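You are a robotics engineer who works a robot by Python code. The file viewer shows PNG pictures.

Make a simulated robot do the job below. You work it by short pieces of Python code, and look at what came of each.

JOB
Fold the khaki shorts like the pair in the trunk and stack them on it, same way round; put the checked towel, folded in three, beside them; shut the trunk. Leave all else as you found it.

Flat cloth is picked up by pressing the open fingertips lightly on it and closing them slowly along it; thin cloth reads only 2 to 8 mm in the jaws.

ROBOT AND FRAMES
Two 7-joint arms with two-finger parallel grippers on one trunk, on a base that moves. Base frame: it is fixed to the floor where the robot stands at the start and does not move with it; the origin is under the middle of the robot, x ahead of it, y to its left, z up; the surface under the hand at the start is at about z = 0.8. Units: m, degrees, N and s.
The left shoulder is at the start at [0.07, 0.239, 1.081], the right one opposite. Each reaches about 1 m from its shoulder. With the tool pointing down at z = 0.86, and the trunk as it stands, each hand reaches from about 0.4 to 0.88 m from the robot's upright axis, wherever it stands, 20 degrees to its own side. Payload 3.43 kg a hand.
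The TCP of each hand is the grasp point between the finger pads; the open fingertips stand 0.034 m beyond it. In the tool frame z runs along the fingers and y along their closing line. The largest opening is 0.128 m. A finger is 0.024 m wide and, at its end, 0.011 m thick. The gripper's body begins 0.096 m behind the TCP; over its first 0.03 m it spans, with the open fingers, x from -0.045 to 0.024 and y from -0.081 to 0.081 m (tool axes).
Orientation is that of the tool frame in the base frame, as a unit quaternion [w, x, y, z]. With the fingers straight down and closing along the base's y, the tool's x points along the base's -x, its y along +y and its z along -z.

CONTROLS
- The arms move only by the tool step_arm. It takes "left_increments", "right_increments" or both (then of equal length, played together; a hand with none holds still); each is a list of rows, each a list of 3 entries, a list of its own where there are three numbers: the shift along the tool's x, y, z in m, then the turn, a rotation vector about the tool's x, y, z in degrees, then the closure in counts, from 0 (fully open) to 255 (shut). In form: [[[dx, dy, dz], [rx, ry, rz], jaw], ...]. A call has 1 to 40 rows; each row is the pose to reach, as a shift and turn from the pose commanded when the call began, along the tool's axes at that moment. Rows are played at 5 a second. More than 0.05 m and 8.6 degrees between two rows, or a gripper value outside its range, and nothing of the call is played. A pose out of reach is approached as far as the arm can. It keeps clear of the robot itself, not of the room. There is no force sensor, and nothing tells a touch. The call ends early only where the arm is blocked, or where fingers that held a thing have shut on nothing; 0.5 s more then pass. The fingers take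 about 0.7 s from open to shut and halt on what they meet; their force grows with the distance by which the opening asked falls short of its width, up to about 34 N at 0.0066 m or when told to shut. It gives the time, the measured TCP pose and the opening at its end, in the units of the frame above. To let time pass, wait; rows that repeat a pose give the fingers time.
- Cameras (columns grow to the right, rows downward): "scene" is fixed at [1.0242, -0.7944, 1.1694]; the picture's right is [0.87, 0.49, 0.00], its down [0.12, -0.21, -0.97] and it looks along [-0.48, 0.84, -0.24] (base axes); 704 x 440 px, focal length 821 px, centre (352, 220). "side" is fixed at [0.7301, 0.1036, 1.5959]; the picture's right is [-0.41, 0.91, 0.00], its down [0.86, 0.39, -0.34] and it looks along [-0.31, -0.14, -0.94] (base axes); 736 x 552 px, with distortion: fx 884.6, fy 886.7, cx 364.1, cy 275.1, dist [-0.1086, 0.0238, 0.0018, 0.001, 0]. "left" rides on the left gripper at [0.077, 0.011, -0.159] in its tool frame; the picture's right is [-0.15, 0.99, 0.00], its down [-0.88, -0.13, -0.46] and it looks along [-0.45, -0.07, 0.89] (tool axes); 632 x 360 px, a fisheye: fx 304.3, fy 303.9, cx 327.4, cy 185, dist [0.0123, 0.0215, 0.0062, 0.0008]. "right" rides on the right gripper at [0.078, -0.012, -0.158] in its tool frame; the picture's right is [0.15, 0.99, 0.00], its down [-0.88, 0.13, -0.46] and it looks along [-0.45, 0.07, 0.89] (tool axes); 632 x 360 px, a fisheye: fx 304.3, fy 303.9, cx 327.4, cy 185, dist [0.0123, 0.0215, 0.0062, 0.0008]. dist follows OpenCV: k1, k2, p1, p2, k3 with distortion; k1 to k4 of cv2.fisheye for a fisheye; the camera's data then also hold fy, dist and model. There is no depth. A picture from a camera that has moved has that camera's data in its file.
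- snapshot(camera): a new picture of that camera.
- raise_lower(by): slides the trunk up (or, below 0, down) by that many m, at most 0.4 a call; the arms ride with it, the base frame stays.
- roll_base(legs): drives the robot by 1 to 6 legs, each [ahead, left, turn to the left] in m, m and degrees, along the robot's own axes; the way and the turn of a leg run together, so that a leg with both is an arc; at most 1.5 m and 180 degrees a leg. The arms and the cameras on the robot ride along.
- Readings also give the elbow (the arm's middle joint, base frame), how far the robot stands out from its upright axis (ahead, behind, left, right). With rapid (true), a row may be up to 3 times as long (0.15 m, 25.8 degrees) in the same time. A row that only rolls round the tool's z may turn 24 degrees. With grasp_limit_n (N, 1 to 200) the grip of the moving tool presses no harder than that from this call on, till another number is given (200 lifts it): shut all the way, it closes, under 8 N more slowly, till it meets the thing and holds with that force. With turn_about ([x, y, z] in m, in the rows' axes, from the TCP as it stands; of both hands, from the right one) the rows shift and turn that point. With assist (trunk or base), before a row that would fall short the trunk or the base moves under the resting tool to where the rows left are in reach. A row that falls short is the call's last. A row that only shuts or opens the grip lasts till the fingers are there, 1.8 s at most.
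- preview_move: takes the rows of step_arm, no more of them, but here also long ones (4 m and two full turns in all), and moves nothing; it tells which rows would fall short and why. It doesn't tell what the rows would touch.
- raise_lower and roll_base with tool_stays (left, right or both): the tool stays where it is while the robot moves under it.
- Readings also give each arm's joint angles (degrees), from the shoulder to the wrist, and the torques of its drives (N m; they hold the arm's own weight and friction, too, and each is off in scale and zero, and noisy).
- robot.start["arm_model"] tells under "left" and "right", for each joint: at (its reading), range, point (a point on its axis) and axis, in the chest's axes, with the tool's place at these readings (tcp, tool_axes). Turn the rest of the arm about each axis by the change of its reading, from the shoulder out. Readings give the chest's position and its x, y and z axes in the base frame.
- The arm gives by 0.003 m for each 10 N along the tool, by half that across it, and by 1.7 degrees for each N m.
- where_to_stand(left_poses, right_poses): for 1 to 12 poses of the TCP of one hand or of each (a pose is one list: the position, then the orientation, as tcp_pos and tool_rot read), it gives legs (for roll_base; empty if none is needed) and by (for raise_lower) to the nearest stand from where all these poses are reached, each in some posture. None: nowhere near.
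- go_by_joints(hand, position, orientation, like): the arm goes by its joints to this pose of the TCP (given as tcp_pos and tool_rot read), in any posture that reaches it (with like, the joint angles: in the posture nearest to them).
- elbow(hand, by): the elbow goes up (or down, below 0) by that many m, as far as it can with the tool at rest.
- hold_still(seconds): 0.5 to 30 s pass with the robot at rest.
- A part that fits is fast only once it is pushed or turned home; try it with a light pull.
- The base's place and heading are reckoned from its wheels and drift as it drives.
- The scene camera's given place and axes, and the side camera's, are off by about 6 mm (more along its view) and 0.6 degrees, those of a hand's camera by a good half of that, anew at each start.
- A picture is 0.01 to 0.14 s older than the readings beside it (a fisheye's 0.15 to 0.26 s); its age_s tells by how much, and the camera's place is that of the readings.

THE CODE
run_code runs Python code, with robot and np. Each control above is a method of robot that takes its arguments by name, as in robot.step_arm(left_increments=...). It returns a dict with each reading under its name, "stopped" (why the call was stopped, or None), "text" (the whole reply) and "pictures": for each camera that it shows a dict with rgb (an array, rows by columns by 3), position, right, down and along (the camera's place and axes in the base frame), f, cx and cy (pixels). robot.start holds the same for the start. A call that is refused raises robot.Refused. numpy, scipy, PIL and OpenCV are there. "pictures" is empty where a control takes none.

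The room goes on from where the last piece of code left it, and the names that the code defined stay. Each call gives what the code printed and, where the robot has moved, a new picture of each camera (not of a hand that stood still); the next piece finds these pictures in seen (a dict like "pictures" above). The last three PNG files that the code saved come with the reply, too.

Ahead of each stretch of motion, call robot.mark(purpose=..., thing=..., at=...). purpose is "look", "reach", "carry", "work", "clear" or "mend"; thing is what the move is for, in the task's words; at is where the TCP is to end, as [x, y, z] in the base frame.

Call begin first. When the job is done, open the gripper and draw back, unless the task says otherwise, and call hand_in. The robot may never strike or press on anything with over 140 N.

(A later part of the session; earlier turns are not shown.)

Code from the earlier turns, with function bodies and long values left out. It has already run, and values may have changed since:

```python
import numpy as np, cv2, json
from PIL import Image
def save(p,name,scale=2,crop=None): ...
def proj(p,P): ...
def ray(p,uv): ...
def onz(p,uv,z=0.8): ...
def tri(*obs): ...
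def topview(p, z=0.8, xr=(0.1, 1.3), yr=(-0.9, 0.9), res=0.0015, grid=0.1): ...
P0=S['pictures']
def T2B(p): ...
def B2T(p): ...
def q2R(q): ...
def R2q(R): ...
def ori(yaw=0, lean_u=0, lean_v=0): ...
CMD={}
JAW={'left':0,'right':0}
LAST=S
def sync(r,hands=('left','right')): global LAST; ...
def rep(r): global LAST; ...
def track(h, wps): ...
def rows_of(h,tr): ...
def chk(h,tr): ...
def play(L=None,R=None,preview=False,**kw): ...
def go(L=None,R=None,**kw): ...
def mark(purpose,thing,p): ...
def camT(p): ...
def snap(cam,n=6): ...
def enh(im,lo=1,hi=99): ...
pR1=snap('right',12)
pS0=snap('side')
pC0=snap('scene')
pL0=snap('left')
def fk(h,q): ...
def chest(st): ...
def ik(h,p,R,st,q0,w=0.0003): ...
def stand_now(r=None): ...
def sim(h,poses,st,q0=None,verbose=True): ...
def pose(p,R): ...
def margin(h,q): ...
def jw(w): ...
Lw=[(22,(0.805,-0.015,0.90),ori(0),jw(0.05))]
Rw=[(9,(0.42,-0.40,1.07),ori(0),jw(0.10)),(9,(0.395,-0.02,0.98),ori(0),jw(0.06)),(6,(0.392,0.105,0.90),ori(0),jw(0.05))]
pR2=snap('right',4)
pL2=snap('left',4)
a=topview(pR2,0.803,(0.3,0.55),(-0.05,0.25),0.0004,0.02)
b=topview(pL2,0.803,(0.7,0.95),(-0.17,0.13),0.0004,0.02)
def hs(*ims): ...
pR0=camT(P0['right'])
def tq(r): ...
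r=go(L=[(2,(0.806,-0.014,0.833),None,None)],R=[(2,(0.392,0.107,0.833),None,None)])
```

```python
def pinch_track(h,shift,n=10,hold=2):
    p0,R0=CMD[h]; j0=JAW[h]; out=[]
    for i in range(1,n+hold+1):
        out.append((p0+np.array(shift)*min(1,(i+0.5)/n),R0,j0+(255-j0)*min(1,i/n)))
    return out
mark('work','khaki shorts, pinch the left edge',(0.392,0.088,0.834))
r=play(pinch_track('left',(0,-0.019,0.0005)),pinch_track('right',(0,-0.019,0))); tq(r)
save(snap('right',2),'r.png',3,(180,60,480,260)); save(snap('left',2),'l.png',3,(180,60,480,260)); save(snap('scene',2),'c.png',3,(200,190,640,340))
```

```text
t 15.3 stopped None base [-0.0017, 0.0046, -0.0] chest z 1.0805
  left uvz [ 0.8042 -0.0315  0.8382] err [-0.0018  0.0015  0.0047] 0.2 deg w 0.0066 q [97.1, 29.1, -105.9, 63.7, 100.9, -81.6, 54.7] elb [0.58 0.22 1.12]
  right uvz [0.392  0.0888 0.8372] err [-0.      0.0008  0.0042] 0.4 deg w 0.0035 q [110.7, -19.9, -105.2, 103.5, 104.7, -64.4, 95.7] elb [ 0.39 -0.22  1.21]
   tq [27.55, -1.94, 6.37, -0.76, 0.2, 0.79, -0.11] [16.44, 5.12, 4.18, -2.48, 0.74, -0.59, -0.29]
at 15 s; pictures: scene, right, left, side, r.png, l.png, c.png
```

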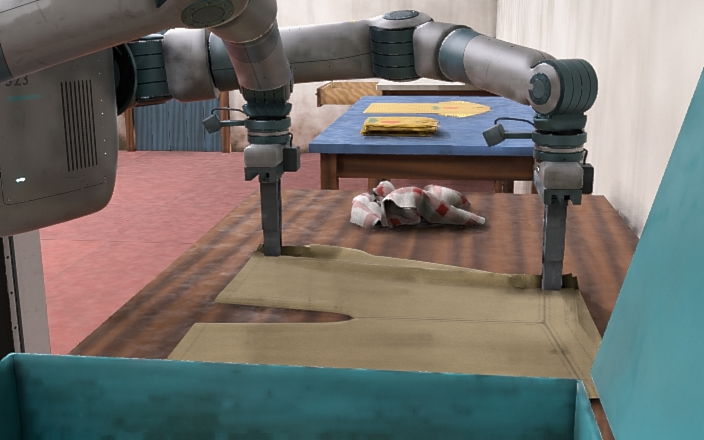

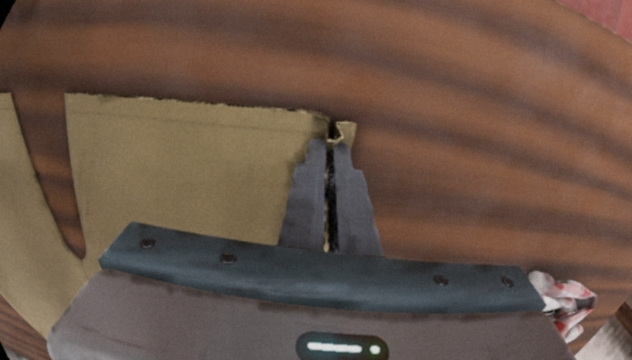

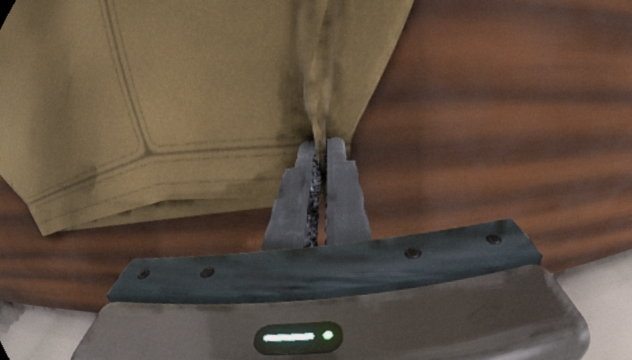

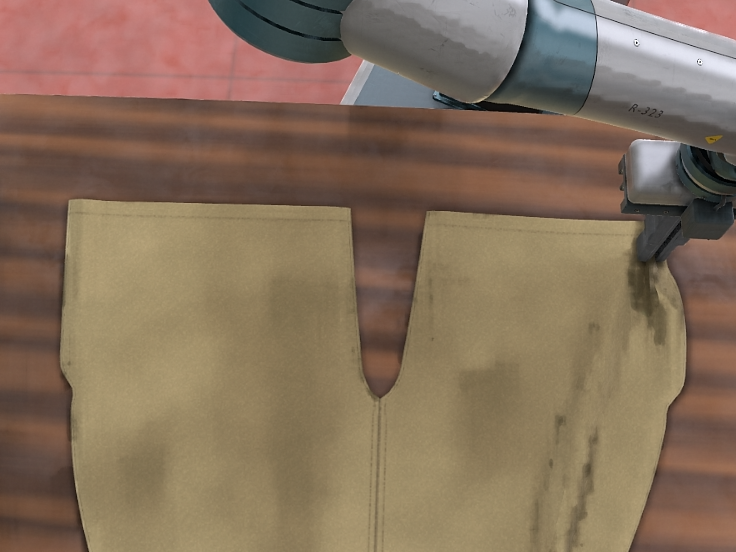

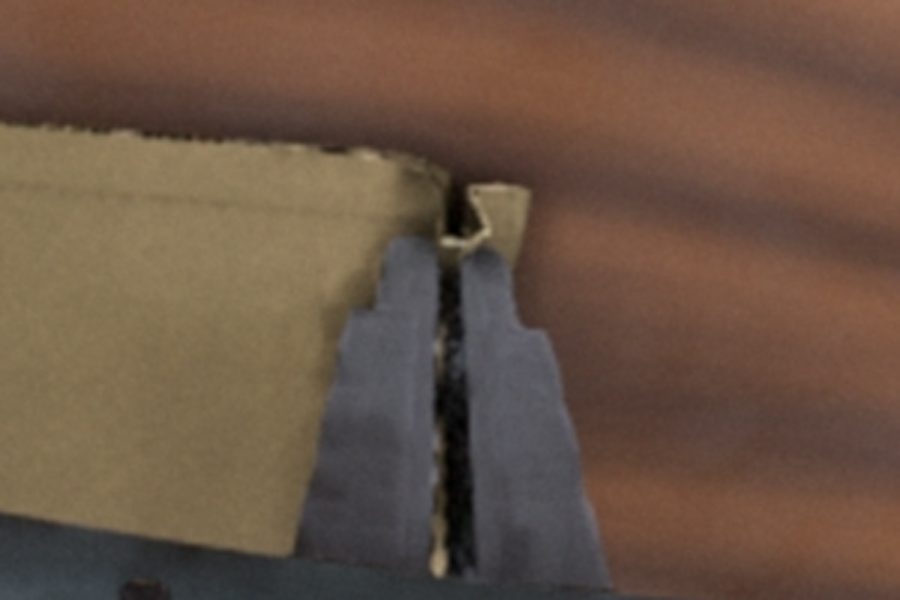

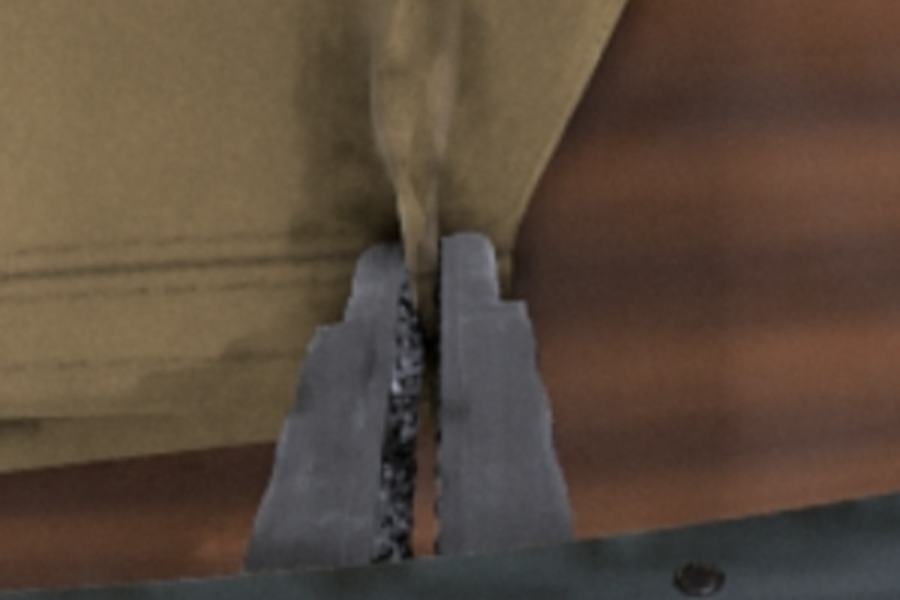

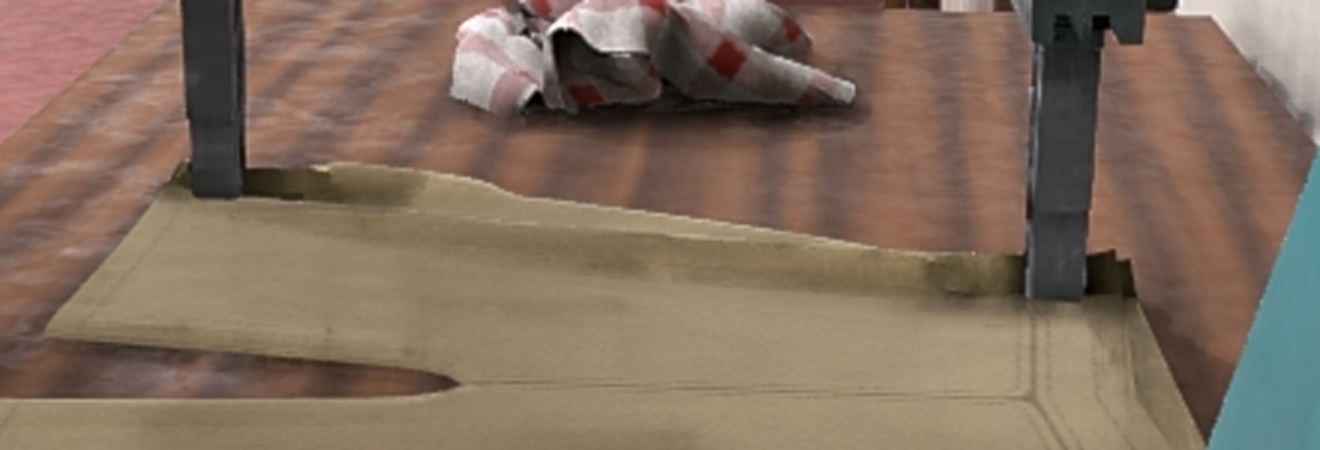

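```python
def tip2tcp(tip,R): return np.array(tip)-0.034*R[:,2]
def ease(n):
    s=np.arange(1,n+1)/n; return 0.5*s+0.5*(3*s*s-2*s**3)
def arc(u,v0,r,th0,th1,n,k=0.93,z0=0.803,tilt=(0,0),jaw=255):
    out=[]
    for s in ease(n):
        th=np.radians(th0+(th1-th0)*s); R=ori(0,0,tilt[0]+(tilt[1]-tilt[0])*s)
        out.append((tip2tcp((u,v0+r*np.cos(th),z0+k*r*np.sin(th)),R),R,jaw))
    return out
La=arc(0.805,-0.166,0.133,0,90,14); Ra=arc(0.393,-0.168,0.255,0,90,14)
play(La,Ra,preview=True)
mark('work','khaki shorts, fold lengthwise',Ra[-1][0])
r=play(La,Ra)
```

```text
{'left': (np.float64(0.018), np.float64(0.0)), 'right': (np.float64(0.0345), np.float64(0.0))} 14
every row is in reach
t 18.7 stopped None base [-0.0017, 0.0046, -0.0] chest z 1.0818
  left uvz [ 0.8041 -0.1666  0.9619] err [-0.0009 -0.0006  0.0012] 0.1 deg w 0.0062 q [102.6, 7.6, -102.4, 35.1, 105.8, -94.0, 48.4] elb [0.55 0.07 1.17]
  right uvz [ 0.3916 -0.1689  1.0748] err [-0.0014 -0.0009  0.0006] 0.2 deg w 0.0035 q [122.1, 19.3, -88.4, 114.2, 122.3, -88.7, 73.1] elb [ 0.26 -0.48  1.3 ]
at 19 s; pictures: scene, right, left, side
```

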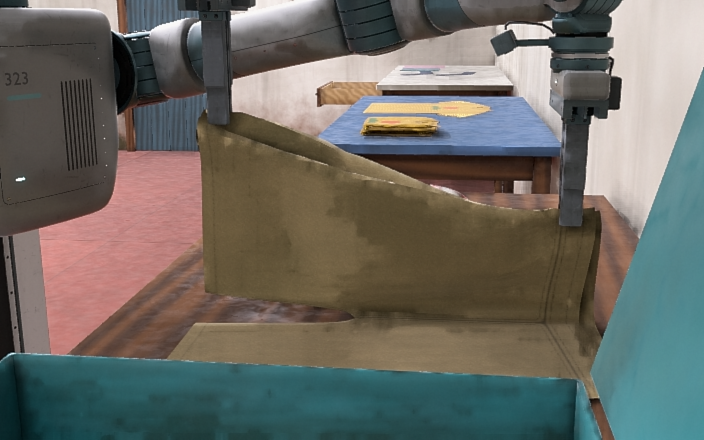

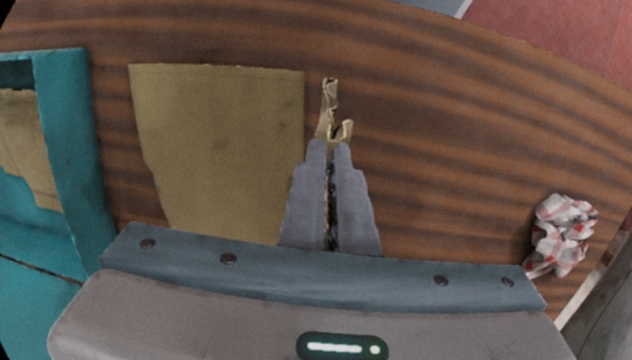

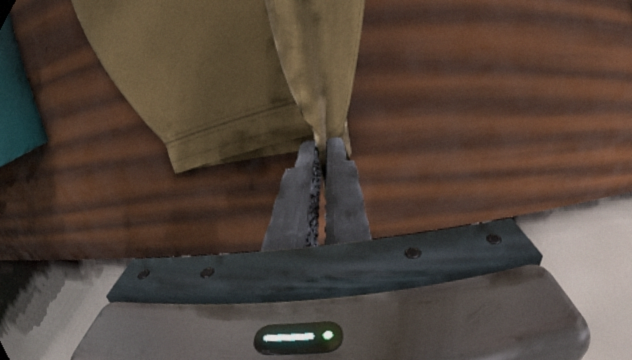

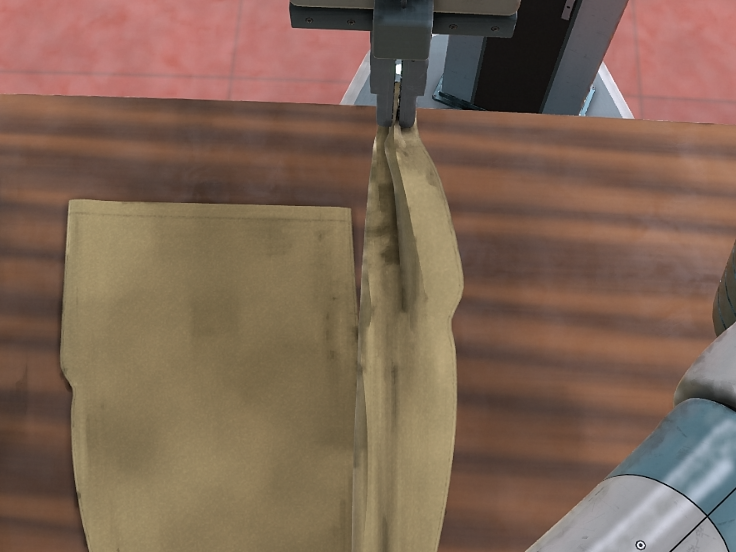

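```python
def leg_to(u,v,hd=None):
    x,y,h=LAST['robot x, y, heading']; d=T2B((u,v,0))[:2]-np.array([x,y]); a=np.radians(h)
    turn=0 if hd is None else hd+21.7-h
    loc=np.array([np.cos(a)*d[0]+np.sin(a)*d[1],-np.sin(a)*d[0]+np.cos(a)*d[1]])
    if abs(turn)>0.5:
        t=np.radians(turn); M=np.array([[np.sin(t),-(1-np.cos(t))],[1-np.cos(t),np.sin(t)]])/t; loc=np.linalg.solve(M,loc)
    return [float(loc[0]),float(loc[1]),float(turn)]
st2=(0.015,-0.29,-21.7,1.08)
sim('left',[((0.805,-0.166,0.96),ori(0)),((0.805,-0.32,0.842),ori(0,0,35))],st2)
sim('right',[((0.393,-0.168,1.075),ori(0)),((0.393,-0.44,0.845),ori(0,0,25))],st2)
pS1=snap('side',3); pR3=snap('right',3); pL3=snap('left',3)
mark('work','khaki shorts, fold lengthwise',CMD['right'][0])
lg=leg_to(0.008,-0.28); print(lg)
r=robot.roll_base(legs=[lg],tool_stays='both'); print(r['text']); rep(r)
```

```text
left [ 0.805 -0.166  0.96 ] err 0.000 [ 108.   46. -104.   73.  102.  -93.   48.] elb [0.55 0.06 1.17] wr [ 0.81 -0.17  1.2 ]
left [ 0.805 -0.32   0.842] err 0.000 [  95.    9. -117.   42.   92. -104.   51.] elb [ 0.57 -0.22  1.1 ] wr [ 0.8  -0.46  1.04]
right [ 0.393 -0.168  1.075] err 0.000 [128. -18. -85.  89. 126. -84.  85.] elb [ 0.34 -0.5   1.33] wr [ 0.39 -0.17  1.31]
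right [ 0.393 -0.44   0.845] err 0.000 [  96.   30. -101.  127.   97.  -56.   72.] elb [ 0.28 -0.85  1.12] wr [ 0.39 -0.54  1.06]
[0.11266215260894466, -0.2617991459713451, 0.0]
clock: 26.1
left_tcp_pos: [0.8091, 0.1405, 0.9612]
left_tool_rot: [0.0, -0.187, 0.982, 0.0]
left_width: 0.0062
left_joint angles: [109.0, 45.8, -105.0, 74.0, 102.7, -92.4, 48.5]
left_joint torques: [27.34, -4.58, 8.46, -2.22, -0.27, 0.13, -0.11]
left_elbow: [0.49, 0.261, 1.179]
right_tcp_pos: [0.428, -0.0125, 1.0746]
right_tool_rot: [0.0, -0.188, 0.982, -0.001]
right_width: 0.0035
right_joint angles: [128.4, -17.2, -84.9, 90.2, 126.3, -83.5, 85.1]
right_joint torques: [17.25, 11.31, 7.11, -6.24, 0.41, 0.0, -0.3]
right_elbow: [0.494, -0.345, 1.332]
trunk travel left (down, up): [-0.562, 0.378]
robot x, y, heading: [0.1123, -0.2627, -0.2]
stands out: [0.75, 0.3, 0.6, 0.31]
chest position: [0.1176, -0.2604, 1.0818]
chest axes: [[1.0, -0.0013, -0.0043], [0.0013, 1.0, -0.0023], [0.0043, 0.0023, 1.0]]
t 26.1 stopped None base [0.1123, -0.2627, -0.2] chest z 1.0818
  left uvz [ 0.8037 -0.1686  0.9612] err [-0.0013 -0.0026  0.0005] 0.1 deg w 0.0062 q [109.0, 45.8, -105.0, 74.0, 102.7, -92.4, 48.5] elb [0.55 0.06 1.18]
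  right uvz [ 0.393  -0.1699  1.0746] err [ 0.     -0.0019  0.0004] 0.1 deg w 0.0035 q [128.4, -17.2, -84.9, 90.2, 126.3, -83.5, 85.1] elb [ 0.33 -0.5   1.33]
at 26 s; pictures: scene, side
```

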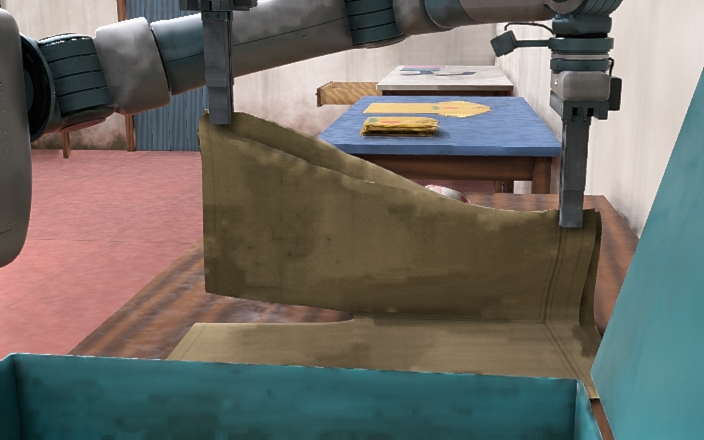

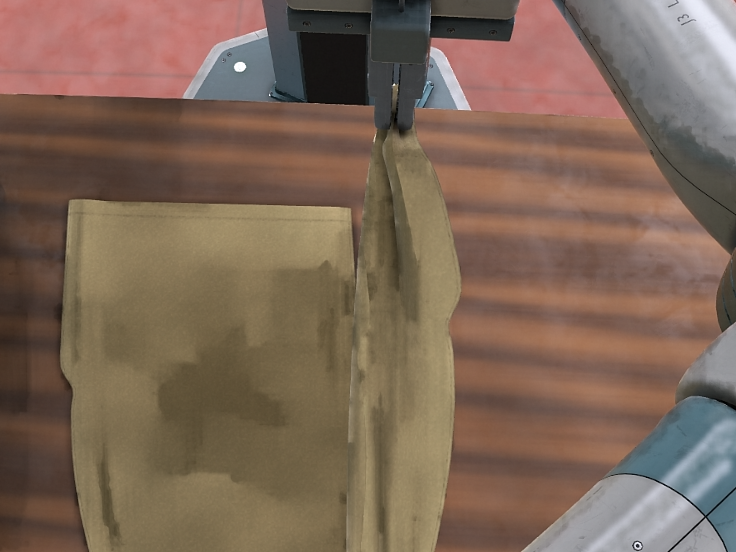

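```python
sync(r)
print(onz(pS1,(69,199),0.803),onz(pL3,(176,172),0.806),onz(pL3,(165,145),0.806))
La=arc(0.805,-0.167,0.133,90,170,14,k=0.95,tilt=(0,35)); Ra=arc(0.394,-0.169,0.253,90,174,14,k=0.93,tilt=(0,22))
print(La[-1][0],Ra[-1][0])
pv=play(La,Ra,preview=True)
if 'every row' in pv['text']:
    mark('work','khaki shorts, fold lengthwise',Ra[-1][0])
    r=play(La,Ra)
    pS=snap('side',3); pR=snap('right',3); pL=snap('left',3)
    Image.fromarray(hs(topview(pS,0.808,(0.3,0.9),(-0.6,-0.1),0.001,0.05),topview(pR,0.808,(0.3,0.9),(-0.6,-0.1),0.001,0.05),topview(pL,0.808,(0.3,0.9),(-0.6,-0.1),0.001,0.05))).save('s.png')
```

```text
[ 0.3639 -0.4839  0.803 ] [ 0.8406 -0.3613  0.806 ] [ 0.8041 -0.3637  0.806 ]
[ 0.805  -0.3175  0.8528] [ 0.394  -0.4334  0.8591]
{'left': (np.float64(0.018), np.float64(3.1)), 'right': (np.float64(0.0331), np.float64(2.0))} 14
every row is in reach
t 31.0 stopped None base [0.1123, -0.2626, -0.2] chest z 1.0815
  left uvz [ 0.8047 -0.3184  0.8537] err [-0.0003 -0.0009  0.0009] 0.2 deg w 0.0062 q [96.4, 9.3, -117.4, 43.7, 92.6, -104.5, 51.7] elb [ 0.57 -0.21  1.12]
  right uvz [ 0.3937 -0.4341  0.8596] err [-0.0003 -0.0008  0.0005] 0.2 deg w 0.0035 q [98.2, 27.7, -99.6, 127.7, 97.1, -59.7, 75.7] elb [ 0.28 -0.84  1.13]
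at 31 s; pictures: scene, right, left, side, s.png
```

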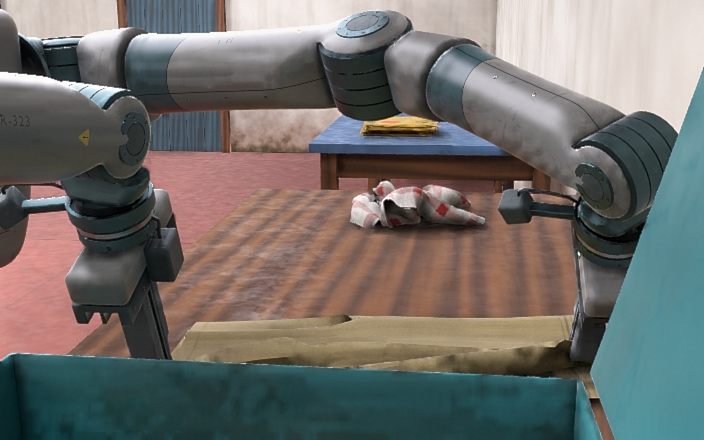

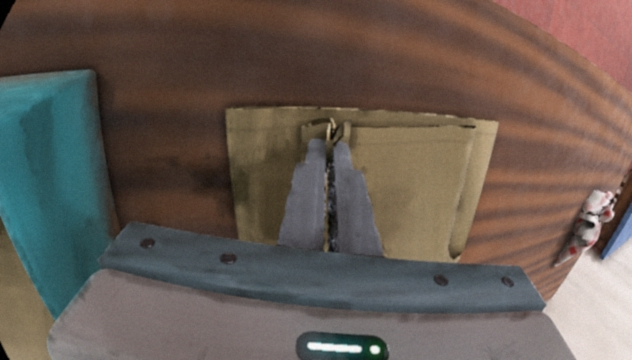

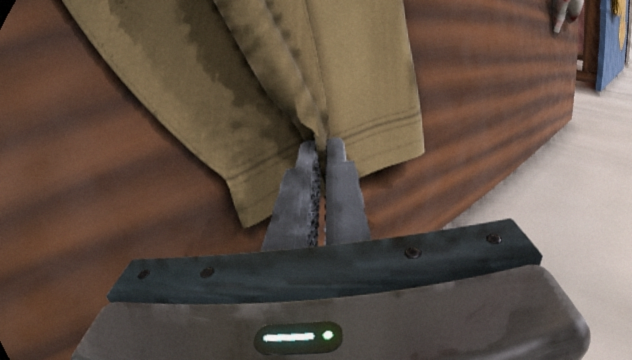

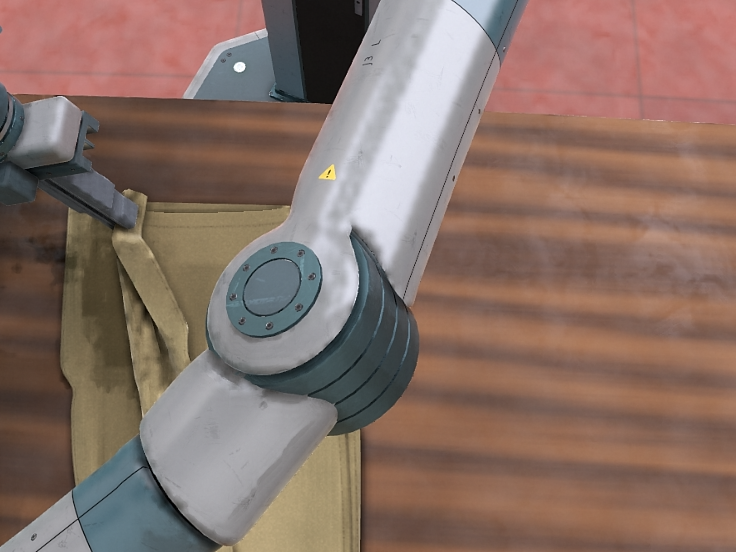

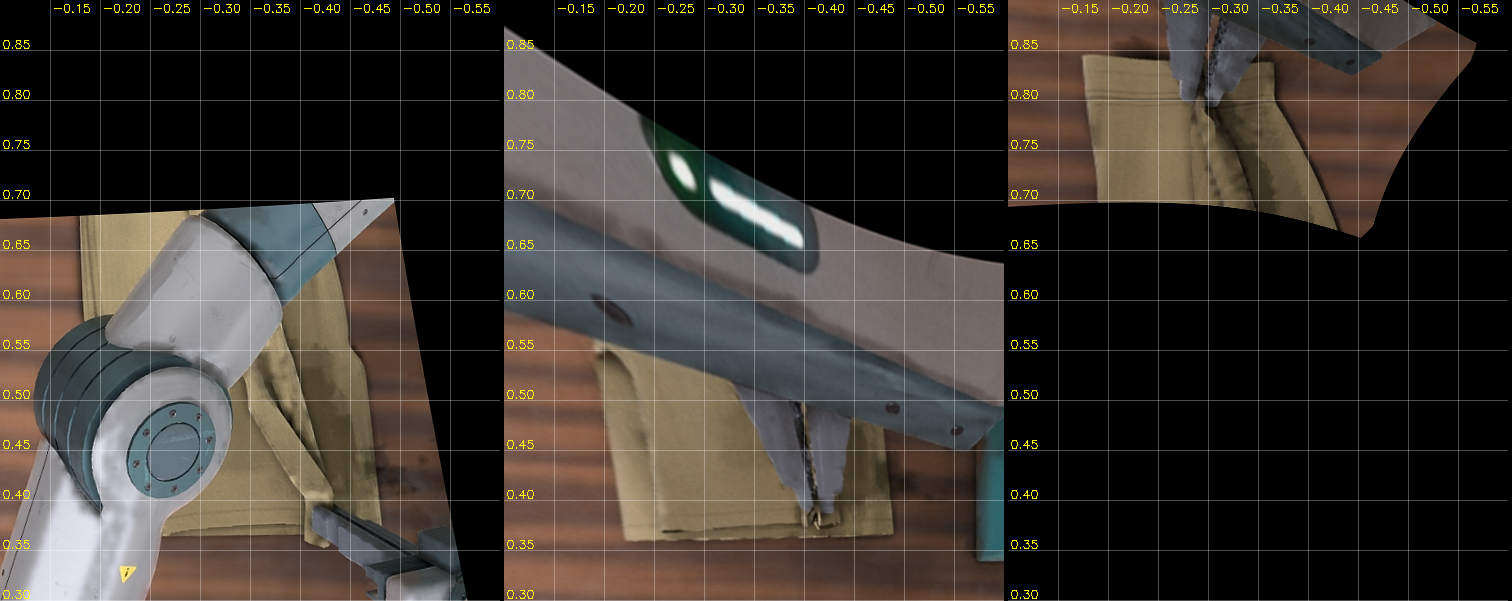

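```python
pR=snap('right',8); pC=snap('scene',6); pS=snap('side',4)
save(enh(pR['rgb'][90:280,210:520]),'r.png',5); save(enh(pC['rgb'][290:410,140:620]),'c.png',3); save(enh(pS['rgb'][170:470,40:380]),'s.png',3)
```

```text
at 31 s; pictures: r.png, c.png, s.png
```

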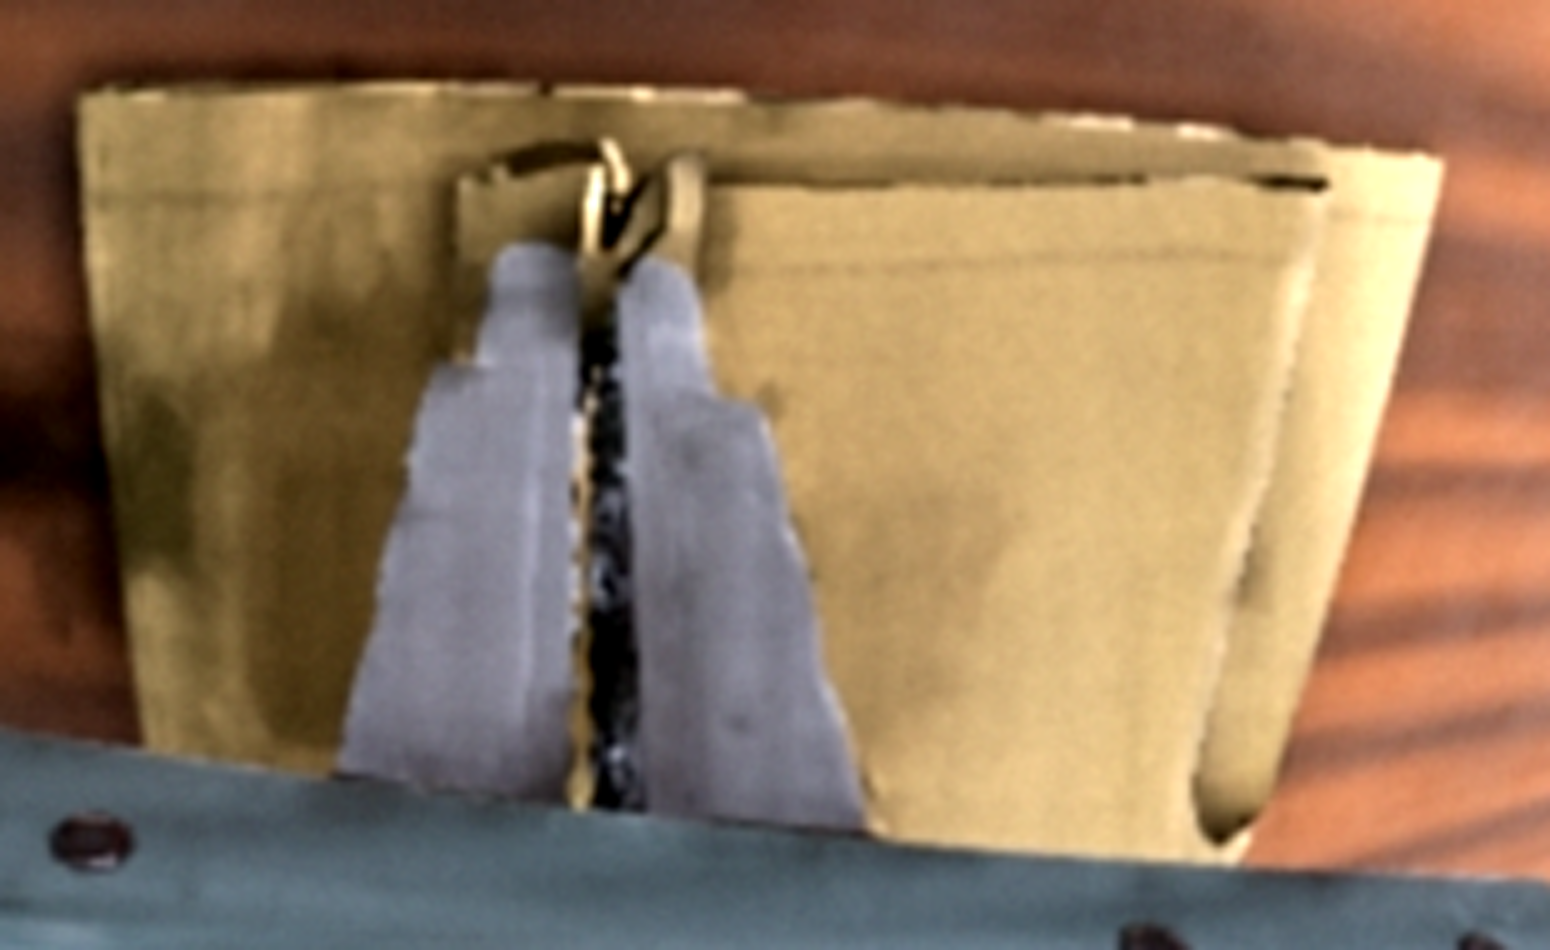

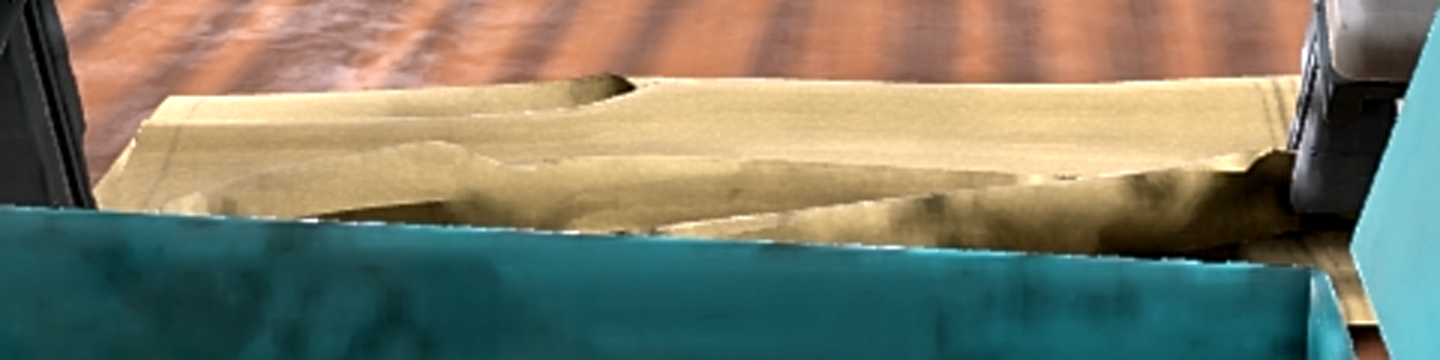

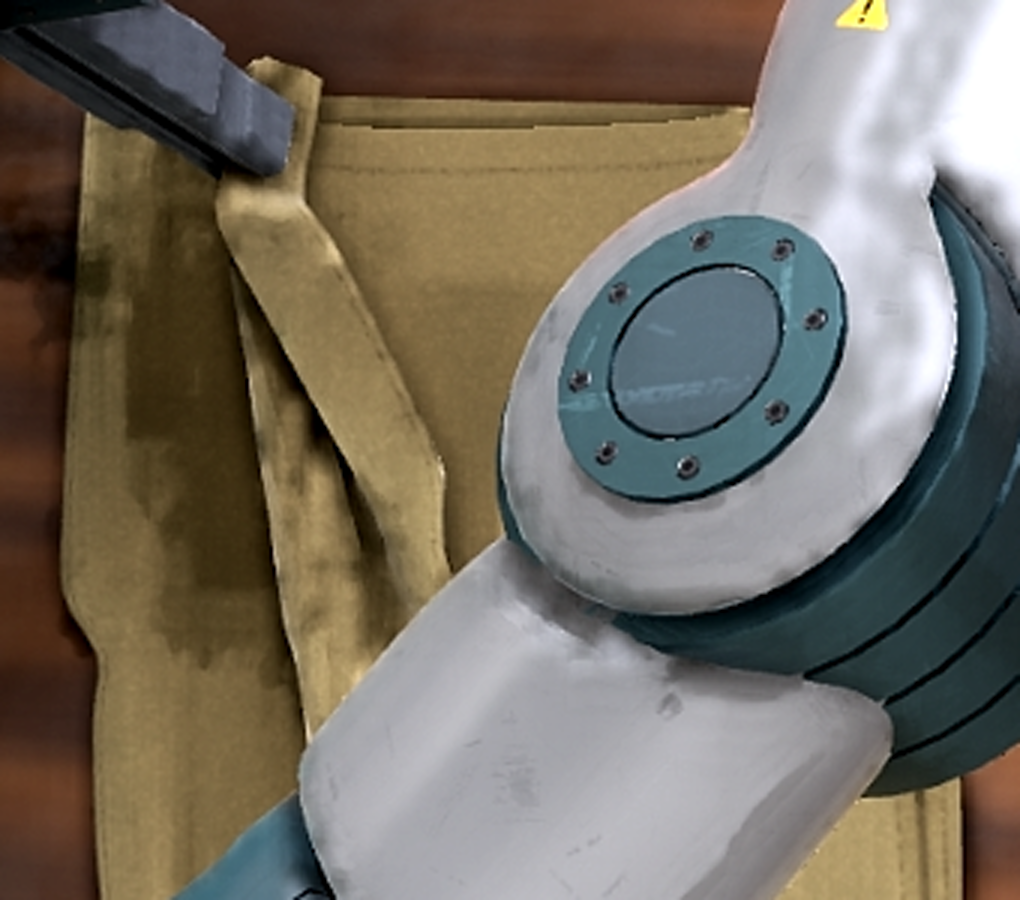

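```python
def W(n,tip,R,j): return (n,tip2tcp(tip,R),R,j)
Lw=[W(2,(0.805,-0.300,0.817),ori(0,0,33),255),W(4,(0.805,-0.318,0.822),ori(0,0,20),jw(0.03)),W(6,(0.805,-0.39,0.822),ori(0,0,5),jw(0.03)),W(5,(0.78,-0.385,0.92),ori(0),jw(0.05))]
Rw=[W(2,(0.394,-0.423,0.819),ori(0,0,17),255),W(4,(0.394,-0.440,0.818),ori(0,0,5),jw(0.03)),W(6,(0.394,-0.505,0.820),ori(0),jw(0.03)),W(5,(0.41,-0.49,0.93),ori(0),jw(0.05))]
pv=go(Lw,Rw,preview=True)
if 'every row' in pv['text']:
    mark('clear','khaki shorts',tip2tcp((0.41,-0.49,0.93),ori(0)))
    r=go(Lw,Rw)
    pS=snap('side',3); pR=snap('right',3); pL=snap('left',3)
    Image.fromarray(hs(*[topview(p,0.808,(0.3,0.9),(-0.6,-0.1),0.001,0.05) for p in (pS,pR,pL)])).save('s.png')
```

```text
{'left': (np.float64(0.0295), np.float64(3.3)), 'right': (np.float64(0.0329), np.float64(3.0))} 17
every row is in reach
t 35.4 stopped None base [0.1123, -0.2626, -0.2] chest z 1.0814
  left uvz [ 0.7792 -0.3853  0.9545] err [-0.0008 -0.0003  0.0005] 0.2 deg w 0.0499 q [104.6, 23.0, -101.4, 62.6, 104.3, -91.3, 60.3] elb [ 0.58 -0.11  1.18]
  right uvz [ 0.4091 -0.4904  0.9643] err [-0.0009 -0.0004  0.0003] 0.2 deg w 0.0499 q [115.5, 22.9, -98.8, 121.3, 110.8, -79.3, 72.7] elb [ 0.28 -0.8   1.25]
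at 35 s; pictures: scene, right, left, side, s.png
```

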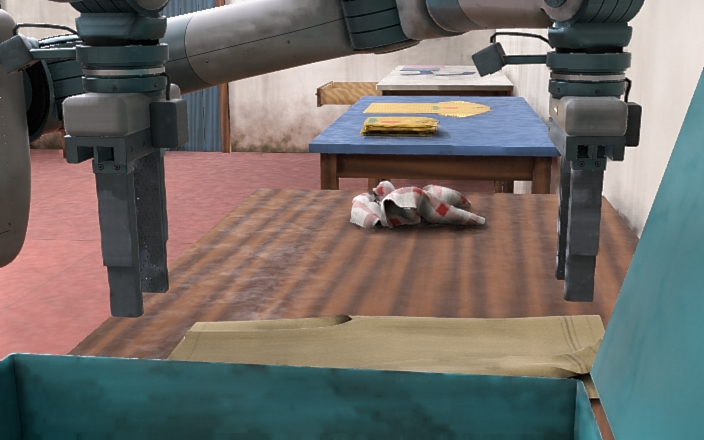

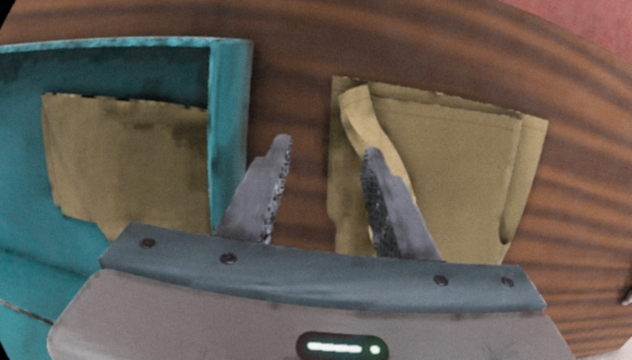

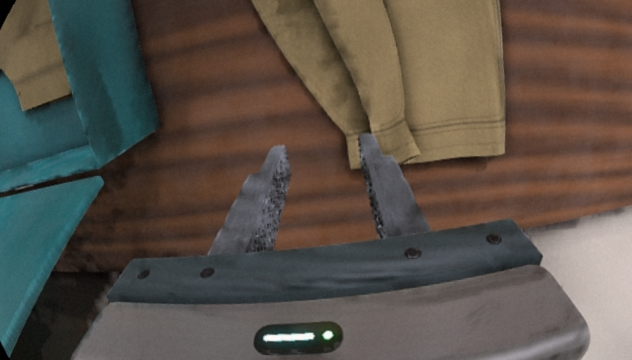

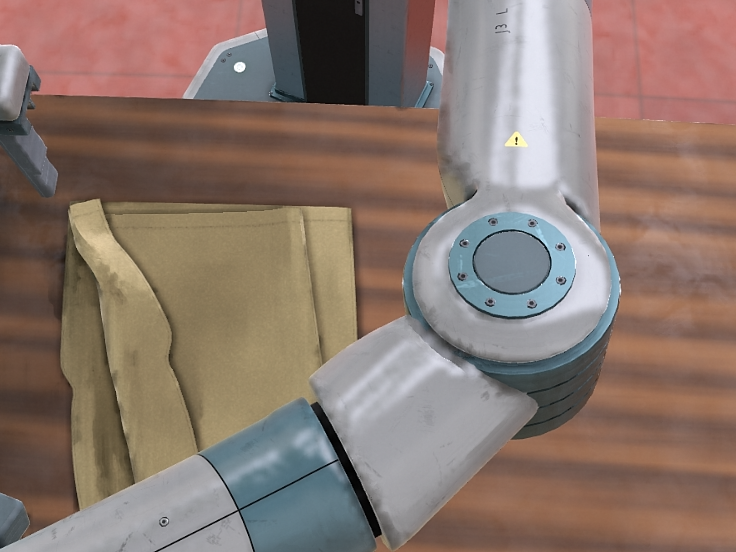

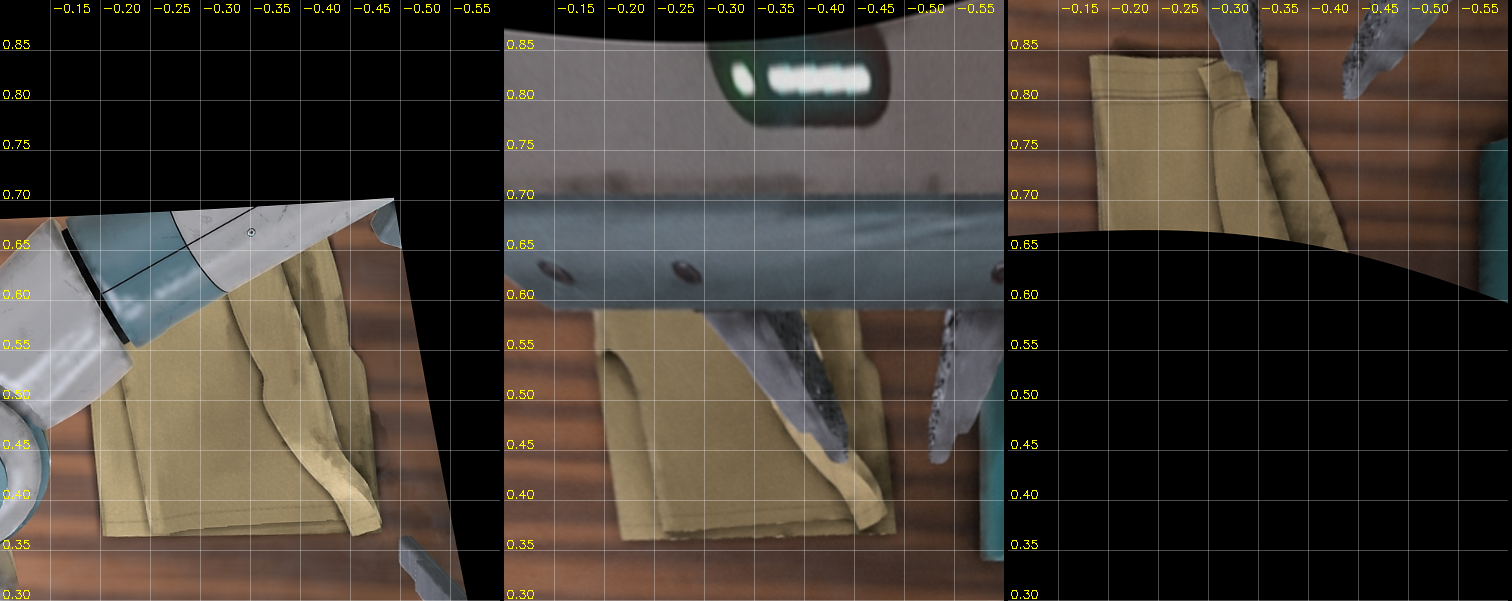

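```python
RLp=ori(-90,0,-25); RRp=ori(104)
Lw=[W(14,(0.60,-0.245,0.865),RLp,jw(0.12))]
Rw=[W(14,(0.58,-0.437,0.865),RRp,jw(0.11))]
Lw=[W(18,(0.60,-0.245,0.865),RLp,jw(0.12))];Rw=[W(18,(0.58,-0.437,0.865),RRp,jw(0.11))]
st=stand_now()
sim('left',[(Lw[0][1],RLp),(tip2tcp((0.6,-0.21,0.81),RLp),RLp)],st); sim('right',[(Rw[0][1],RRp),((0.58,-0.30,0.84),RRp)],st)
pv=go(Lw,Rw,preview=True)
pv2=go(Lw+[W(4,(0.60,-0.205,0.812),RLp,None)],Rw+[W(4,(0.58,-0.29,0.807),RRp,None)],preview=True)
```

```text
left [ 0.6   -0.231  0.896] err 0.000 [ 97.  67. -94. 121. 100. -66. -15.] elb [0.49 0.19 1.1 ] wr [ 0.6  -0.13  1.11]
left [ 0.6   -0.196  0.841] err 0.000 [ 92.  71. -97. 121.  96. -62. -20.] elb [0.47 0.21 1.08] wr [ 0.6  -0.1   1.05]
right [ 0.58  -0.437  0.899] err 0.000 [101.   6. -98.  86. 102. -84. -47.] elb [ 0.37 -0.7   1.16] wr [ 0.58 -0.44  1.13]
right [ 0.58 -0.3   0.84] err 0.000 [  96.  -10. -100.   77.   99.  -81.  -39.] elb [ 0.41 -0.59  1.12] wr [ 0.58 -0.3   1.08]
{'left': (np.float64(0.0169), np.float64(6.4)), 'right': (np.float64(0.0131), np.float64(7.2))} 18
every row is in reach
{'left': (np.float64(0.0193), np.float64(5.1)), 'right': (np.float64(0.0489), np.float64(5.8))} 22
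every row is in reach
at 35 s; pictures: scene, side
```

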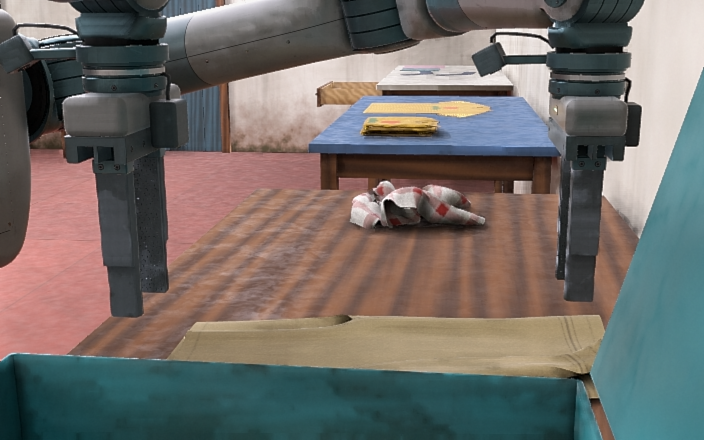

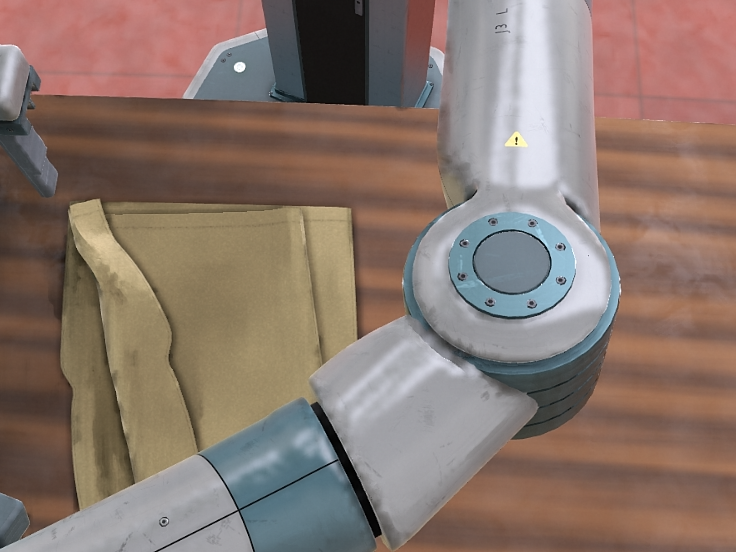

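```python
mark('mend','khaki shorts, even up the halves',Lw[0][1])
r=go(Lw,Rw); tq(r)
pS=snap('side',3); pR=snap('right',3); pL=snap('left',3)
Image.fromarray(hs(*[topview(p,0.806,(0.3,0.9),(-0.6,-0.1),0.001,0.05) for p in (pS,pR,pL)])).save('s.png')
```

```text
t 40.5 stopped None base [0.1123, -0.2626, -0.2] chest z 1.0816
  left uvz [ 0.5998 -0.2307  0.8961] err [-0.0002 -0.0001  0.0003] 0.2 deg w 0.1197 q [97.1, 66.5, -93.5, 121.8, 99.6, -66.8, -13.9] elb [0.49 0.19 1.1 ]
  right uvz [ 0.5796 -0.4373  0.8997] err [-0.0004 -0.0003  0.0007] 0.3 deg w 0.11 q [99.2, 6.6, -94.1, 87.4, 99.1, -87.3, -45.2] elb [ 0.37 -0.71  1.15]
   tq [18.76, -2.13, 8.84, -0.62, 0.1, 0.48, -0.13] [27.46, 1.42, 8.68, -3.13, 0.1, -0.15, -0.34]
at 41 s; pictures: scene, right, left, side, s.png
```

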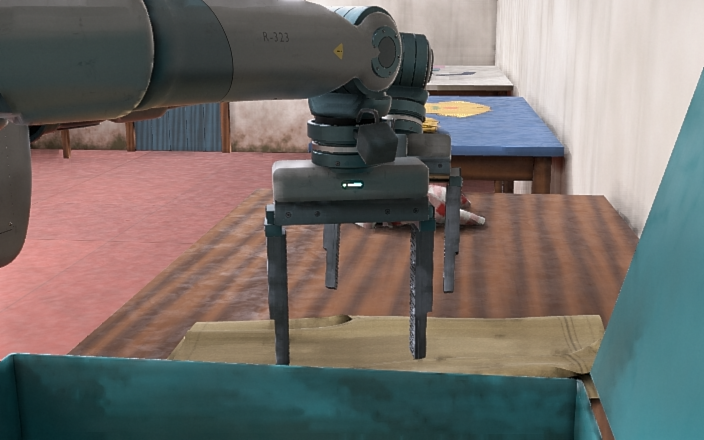

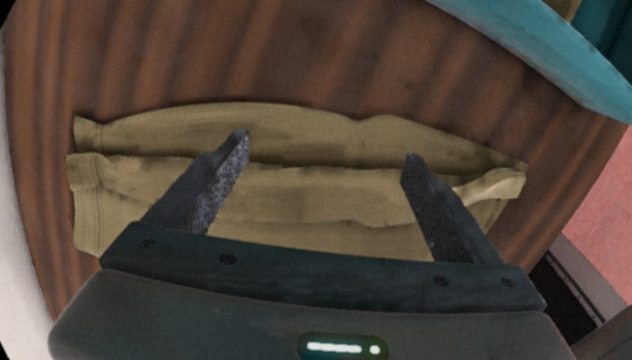

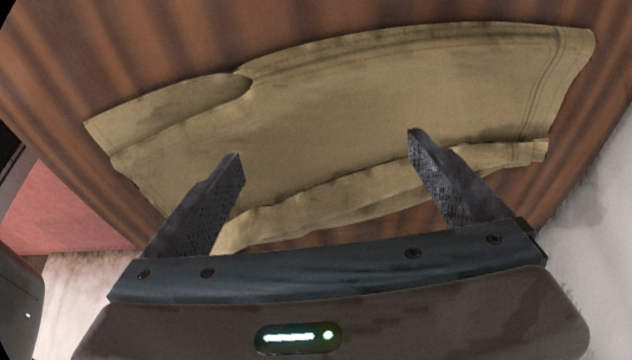

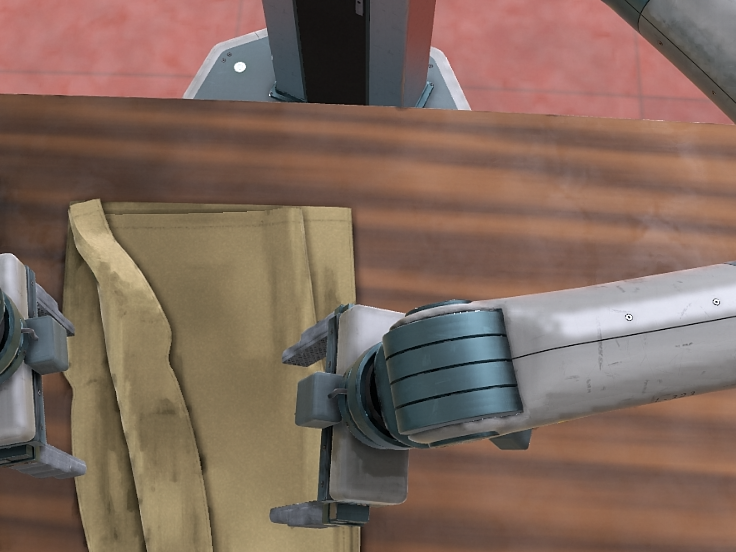

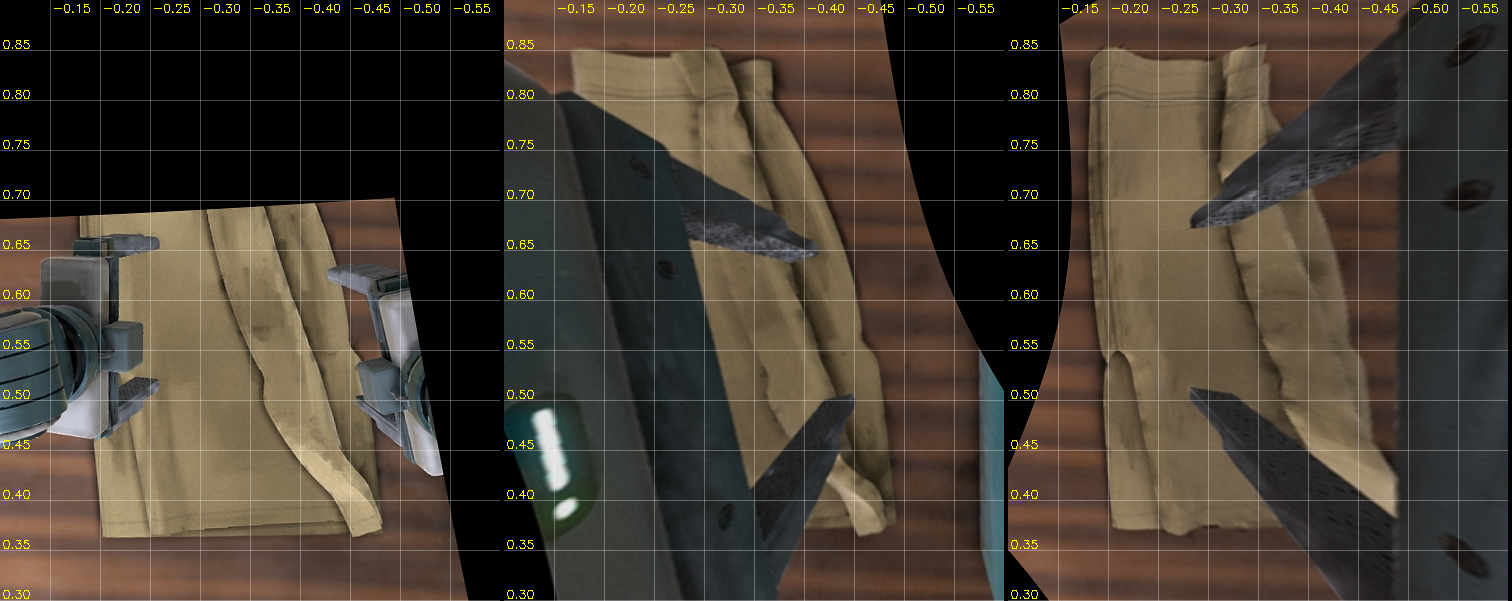

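```python
mark('mend','khaki shorts, even up the halves',(0.58,-0.437,0.835))
r=go([W(6,(0.60,-0.25,0.8095),RLp,None)],[(6,(0.58,-0.437,0.8325),None,None)]); tq(r)
```

```text
t 42.4 stopped None base [0.1123, -0.2626, -0.2] chest z 1.082
  left uvz [ 0.5993 -0.2355  0.8413] err [-0.0007  0.0002  0.001 ] 0.2 deg w 0.1197 q [91.6, 65.7, -96.1, 121.8, 93.5, -61.4, -13.6] elb [0.49 0.19 1.08]
  right uvz [ 0.5801 -0.4366  0.8359] err [0.0001 0.0004 0.0034] 0.3 deg w 0.11 q [94.9, 6.3, -98.1, 87.8, 95.0, -82.6, -44.7] elb [ 0.38 -0.71  1.11]
   tq [18.3, -1.24, 8.35, 0.31, 0.24, 0.31, -0.12] [23.88, 2.28, 5.87, -2.51, 0.27, -0.27, -0.35]
at 42 s; pictures: scene, right, left, side
```

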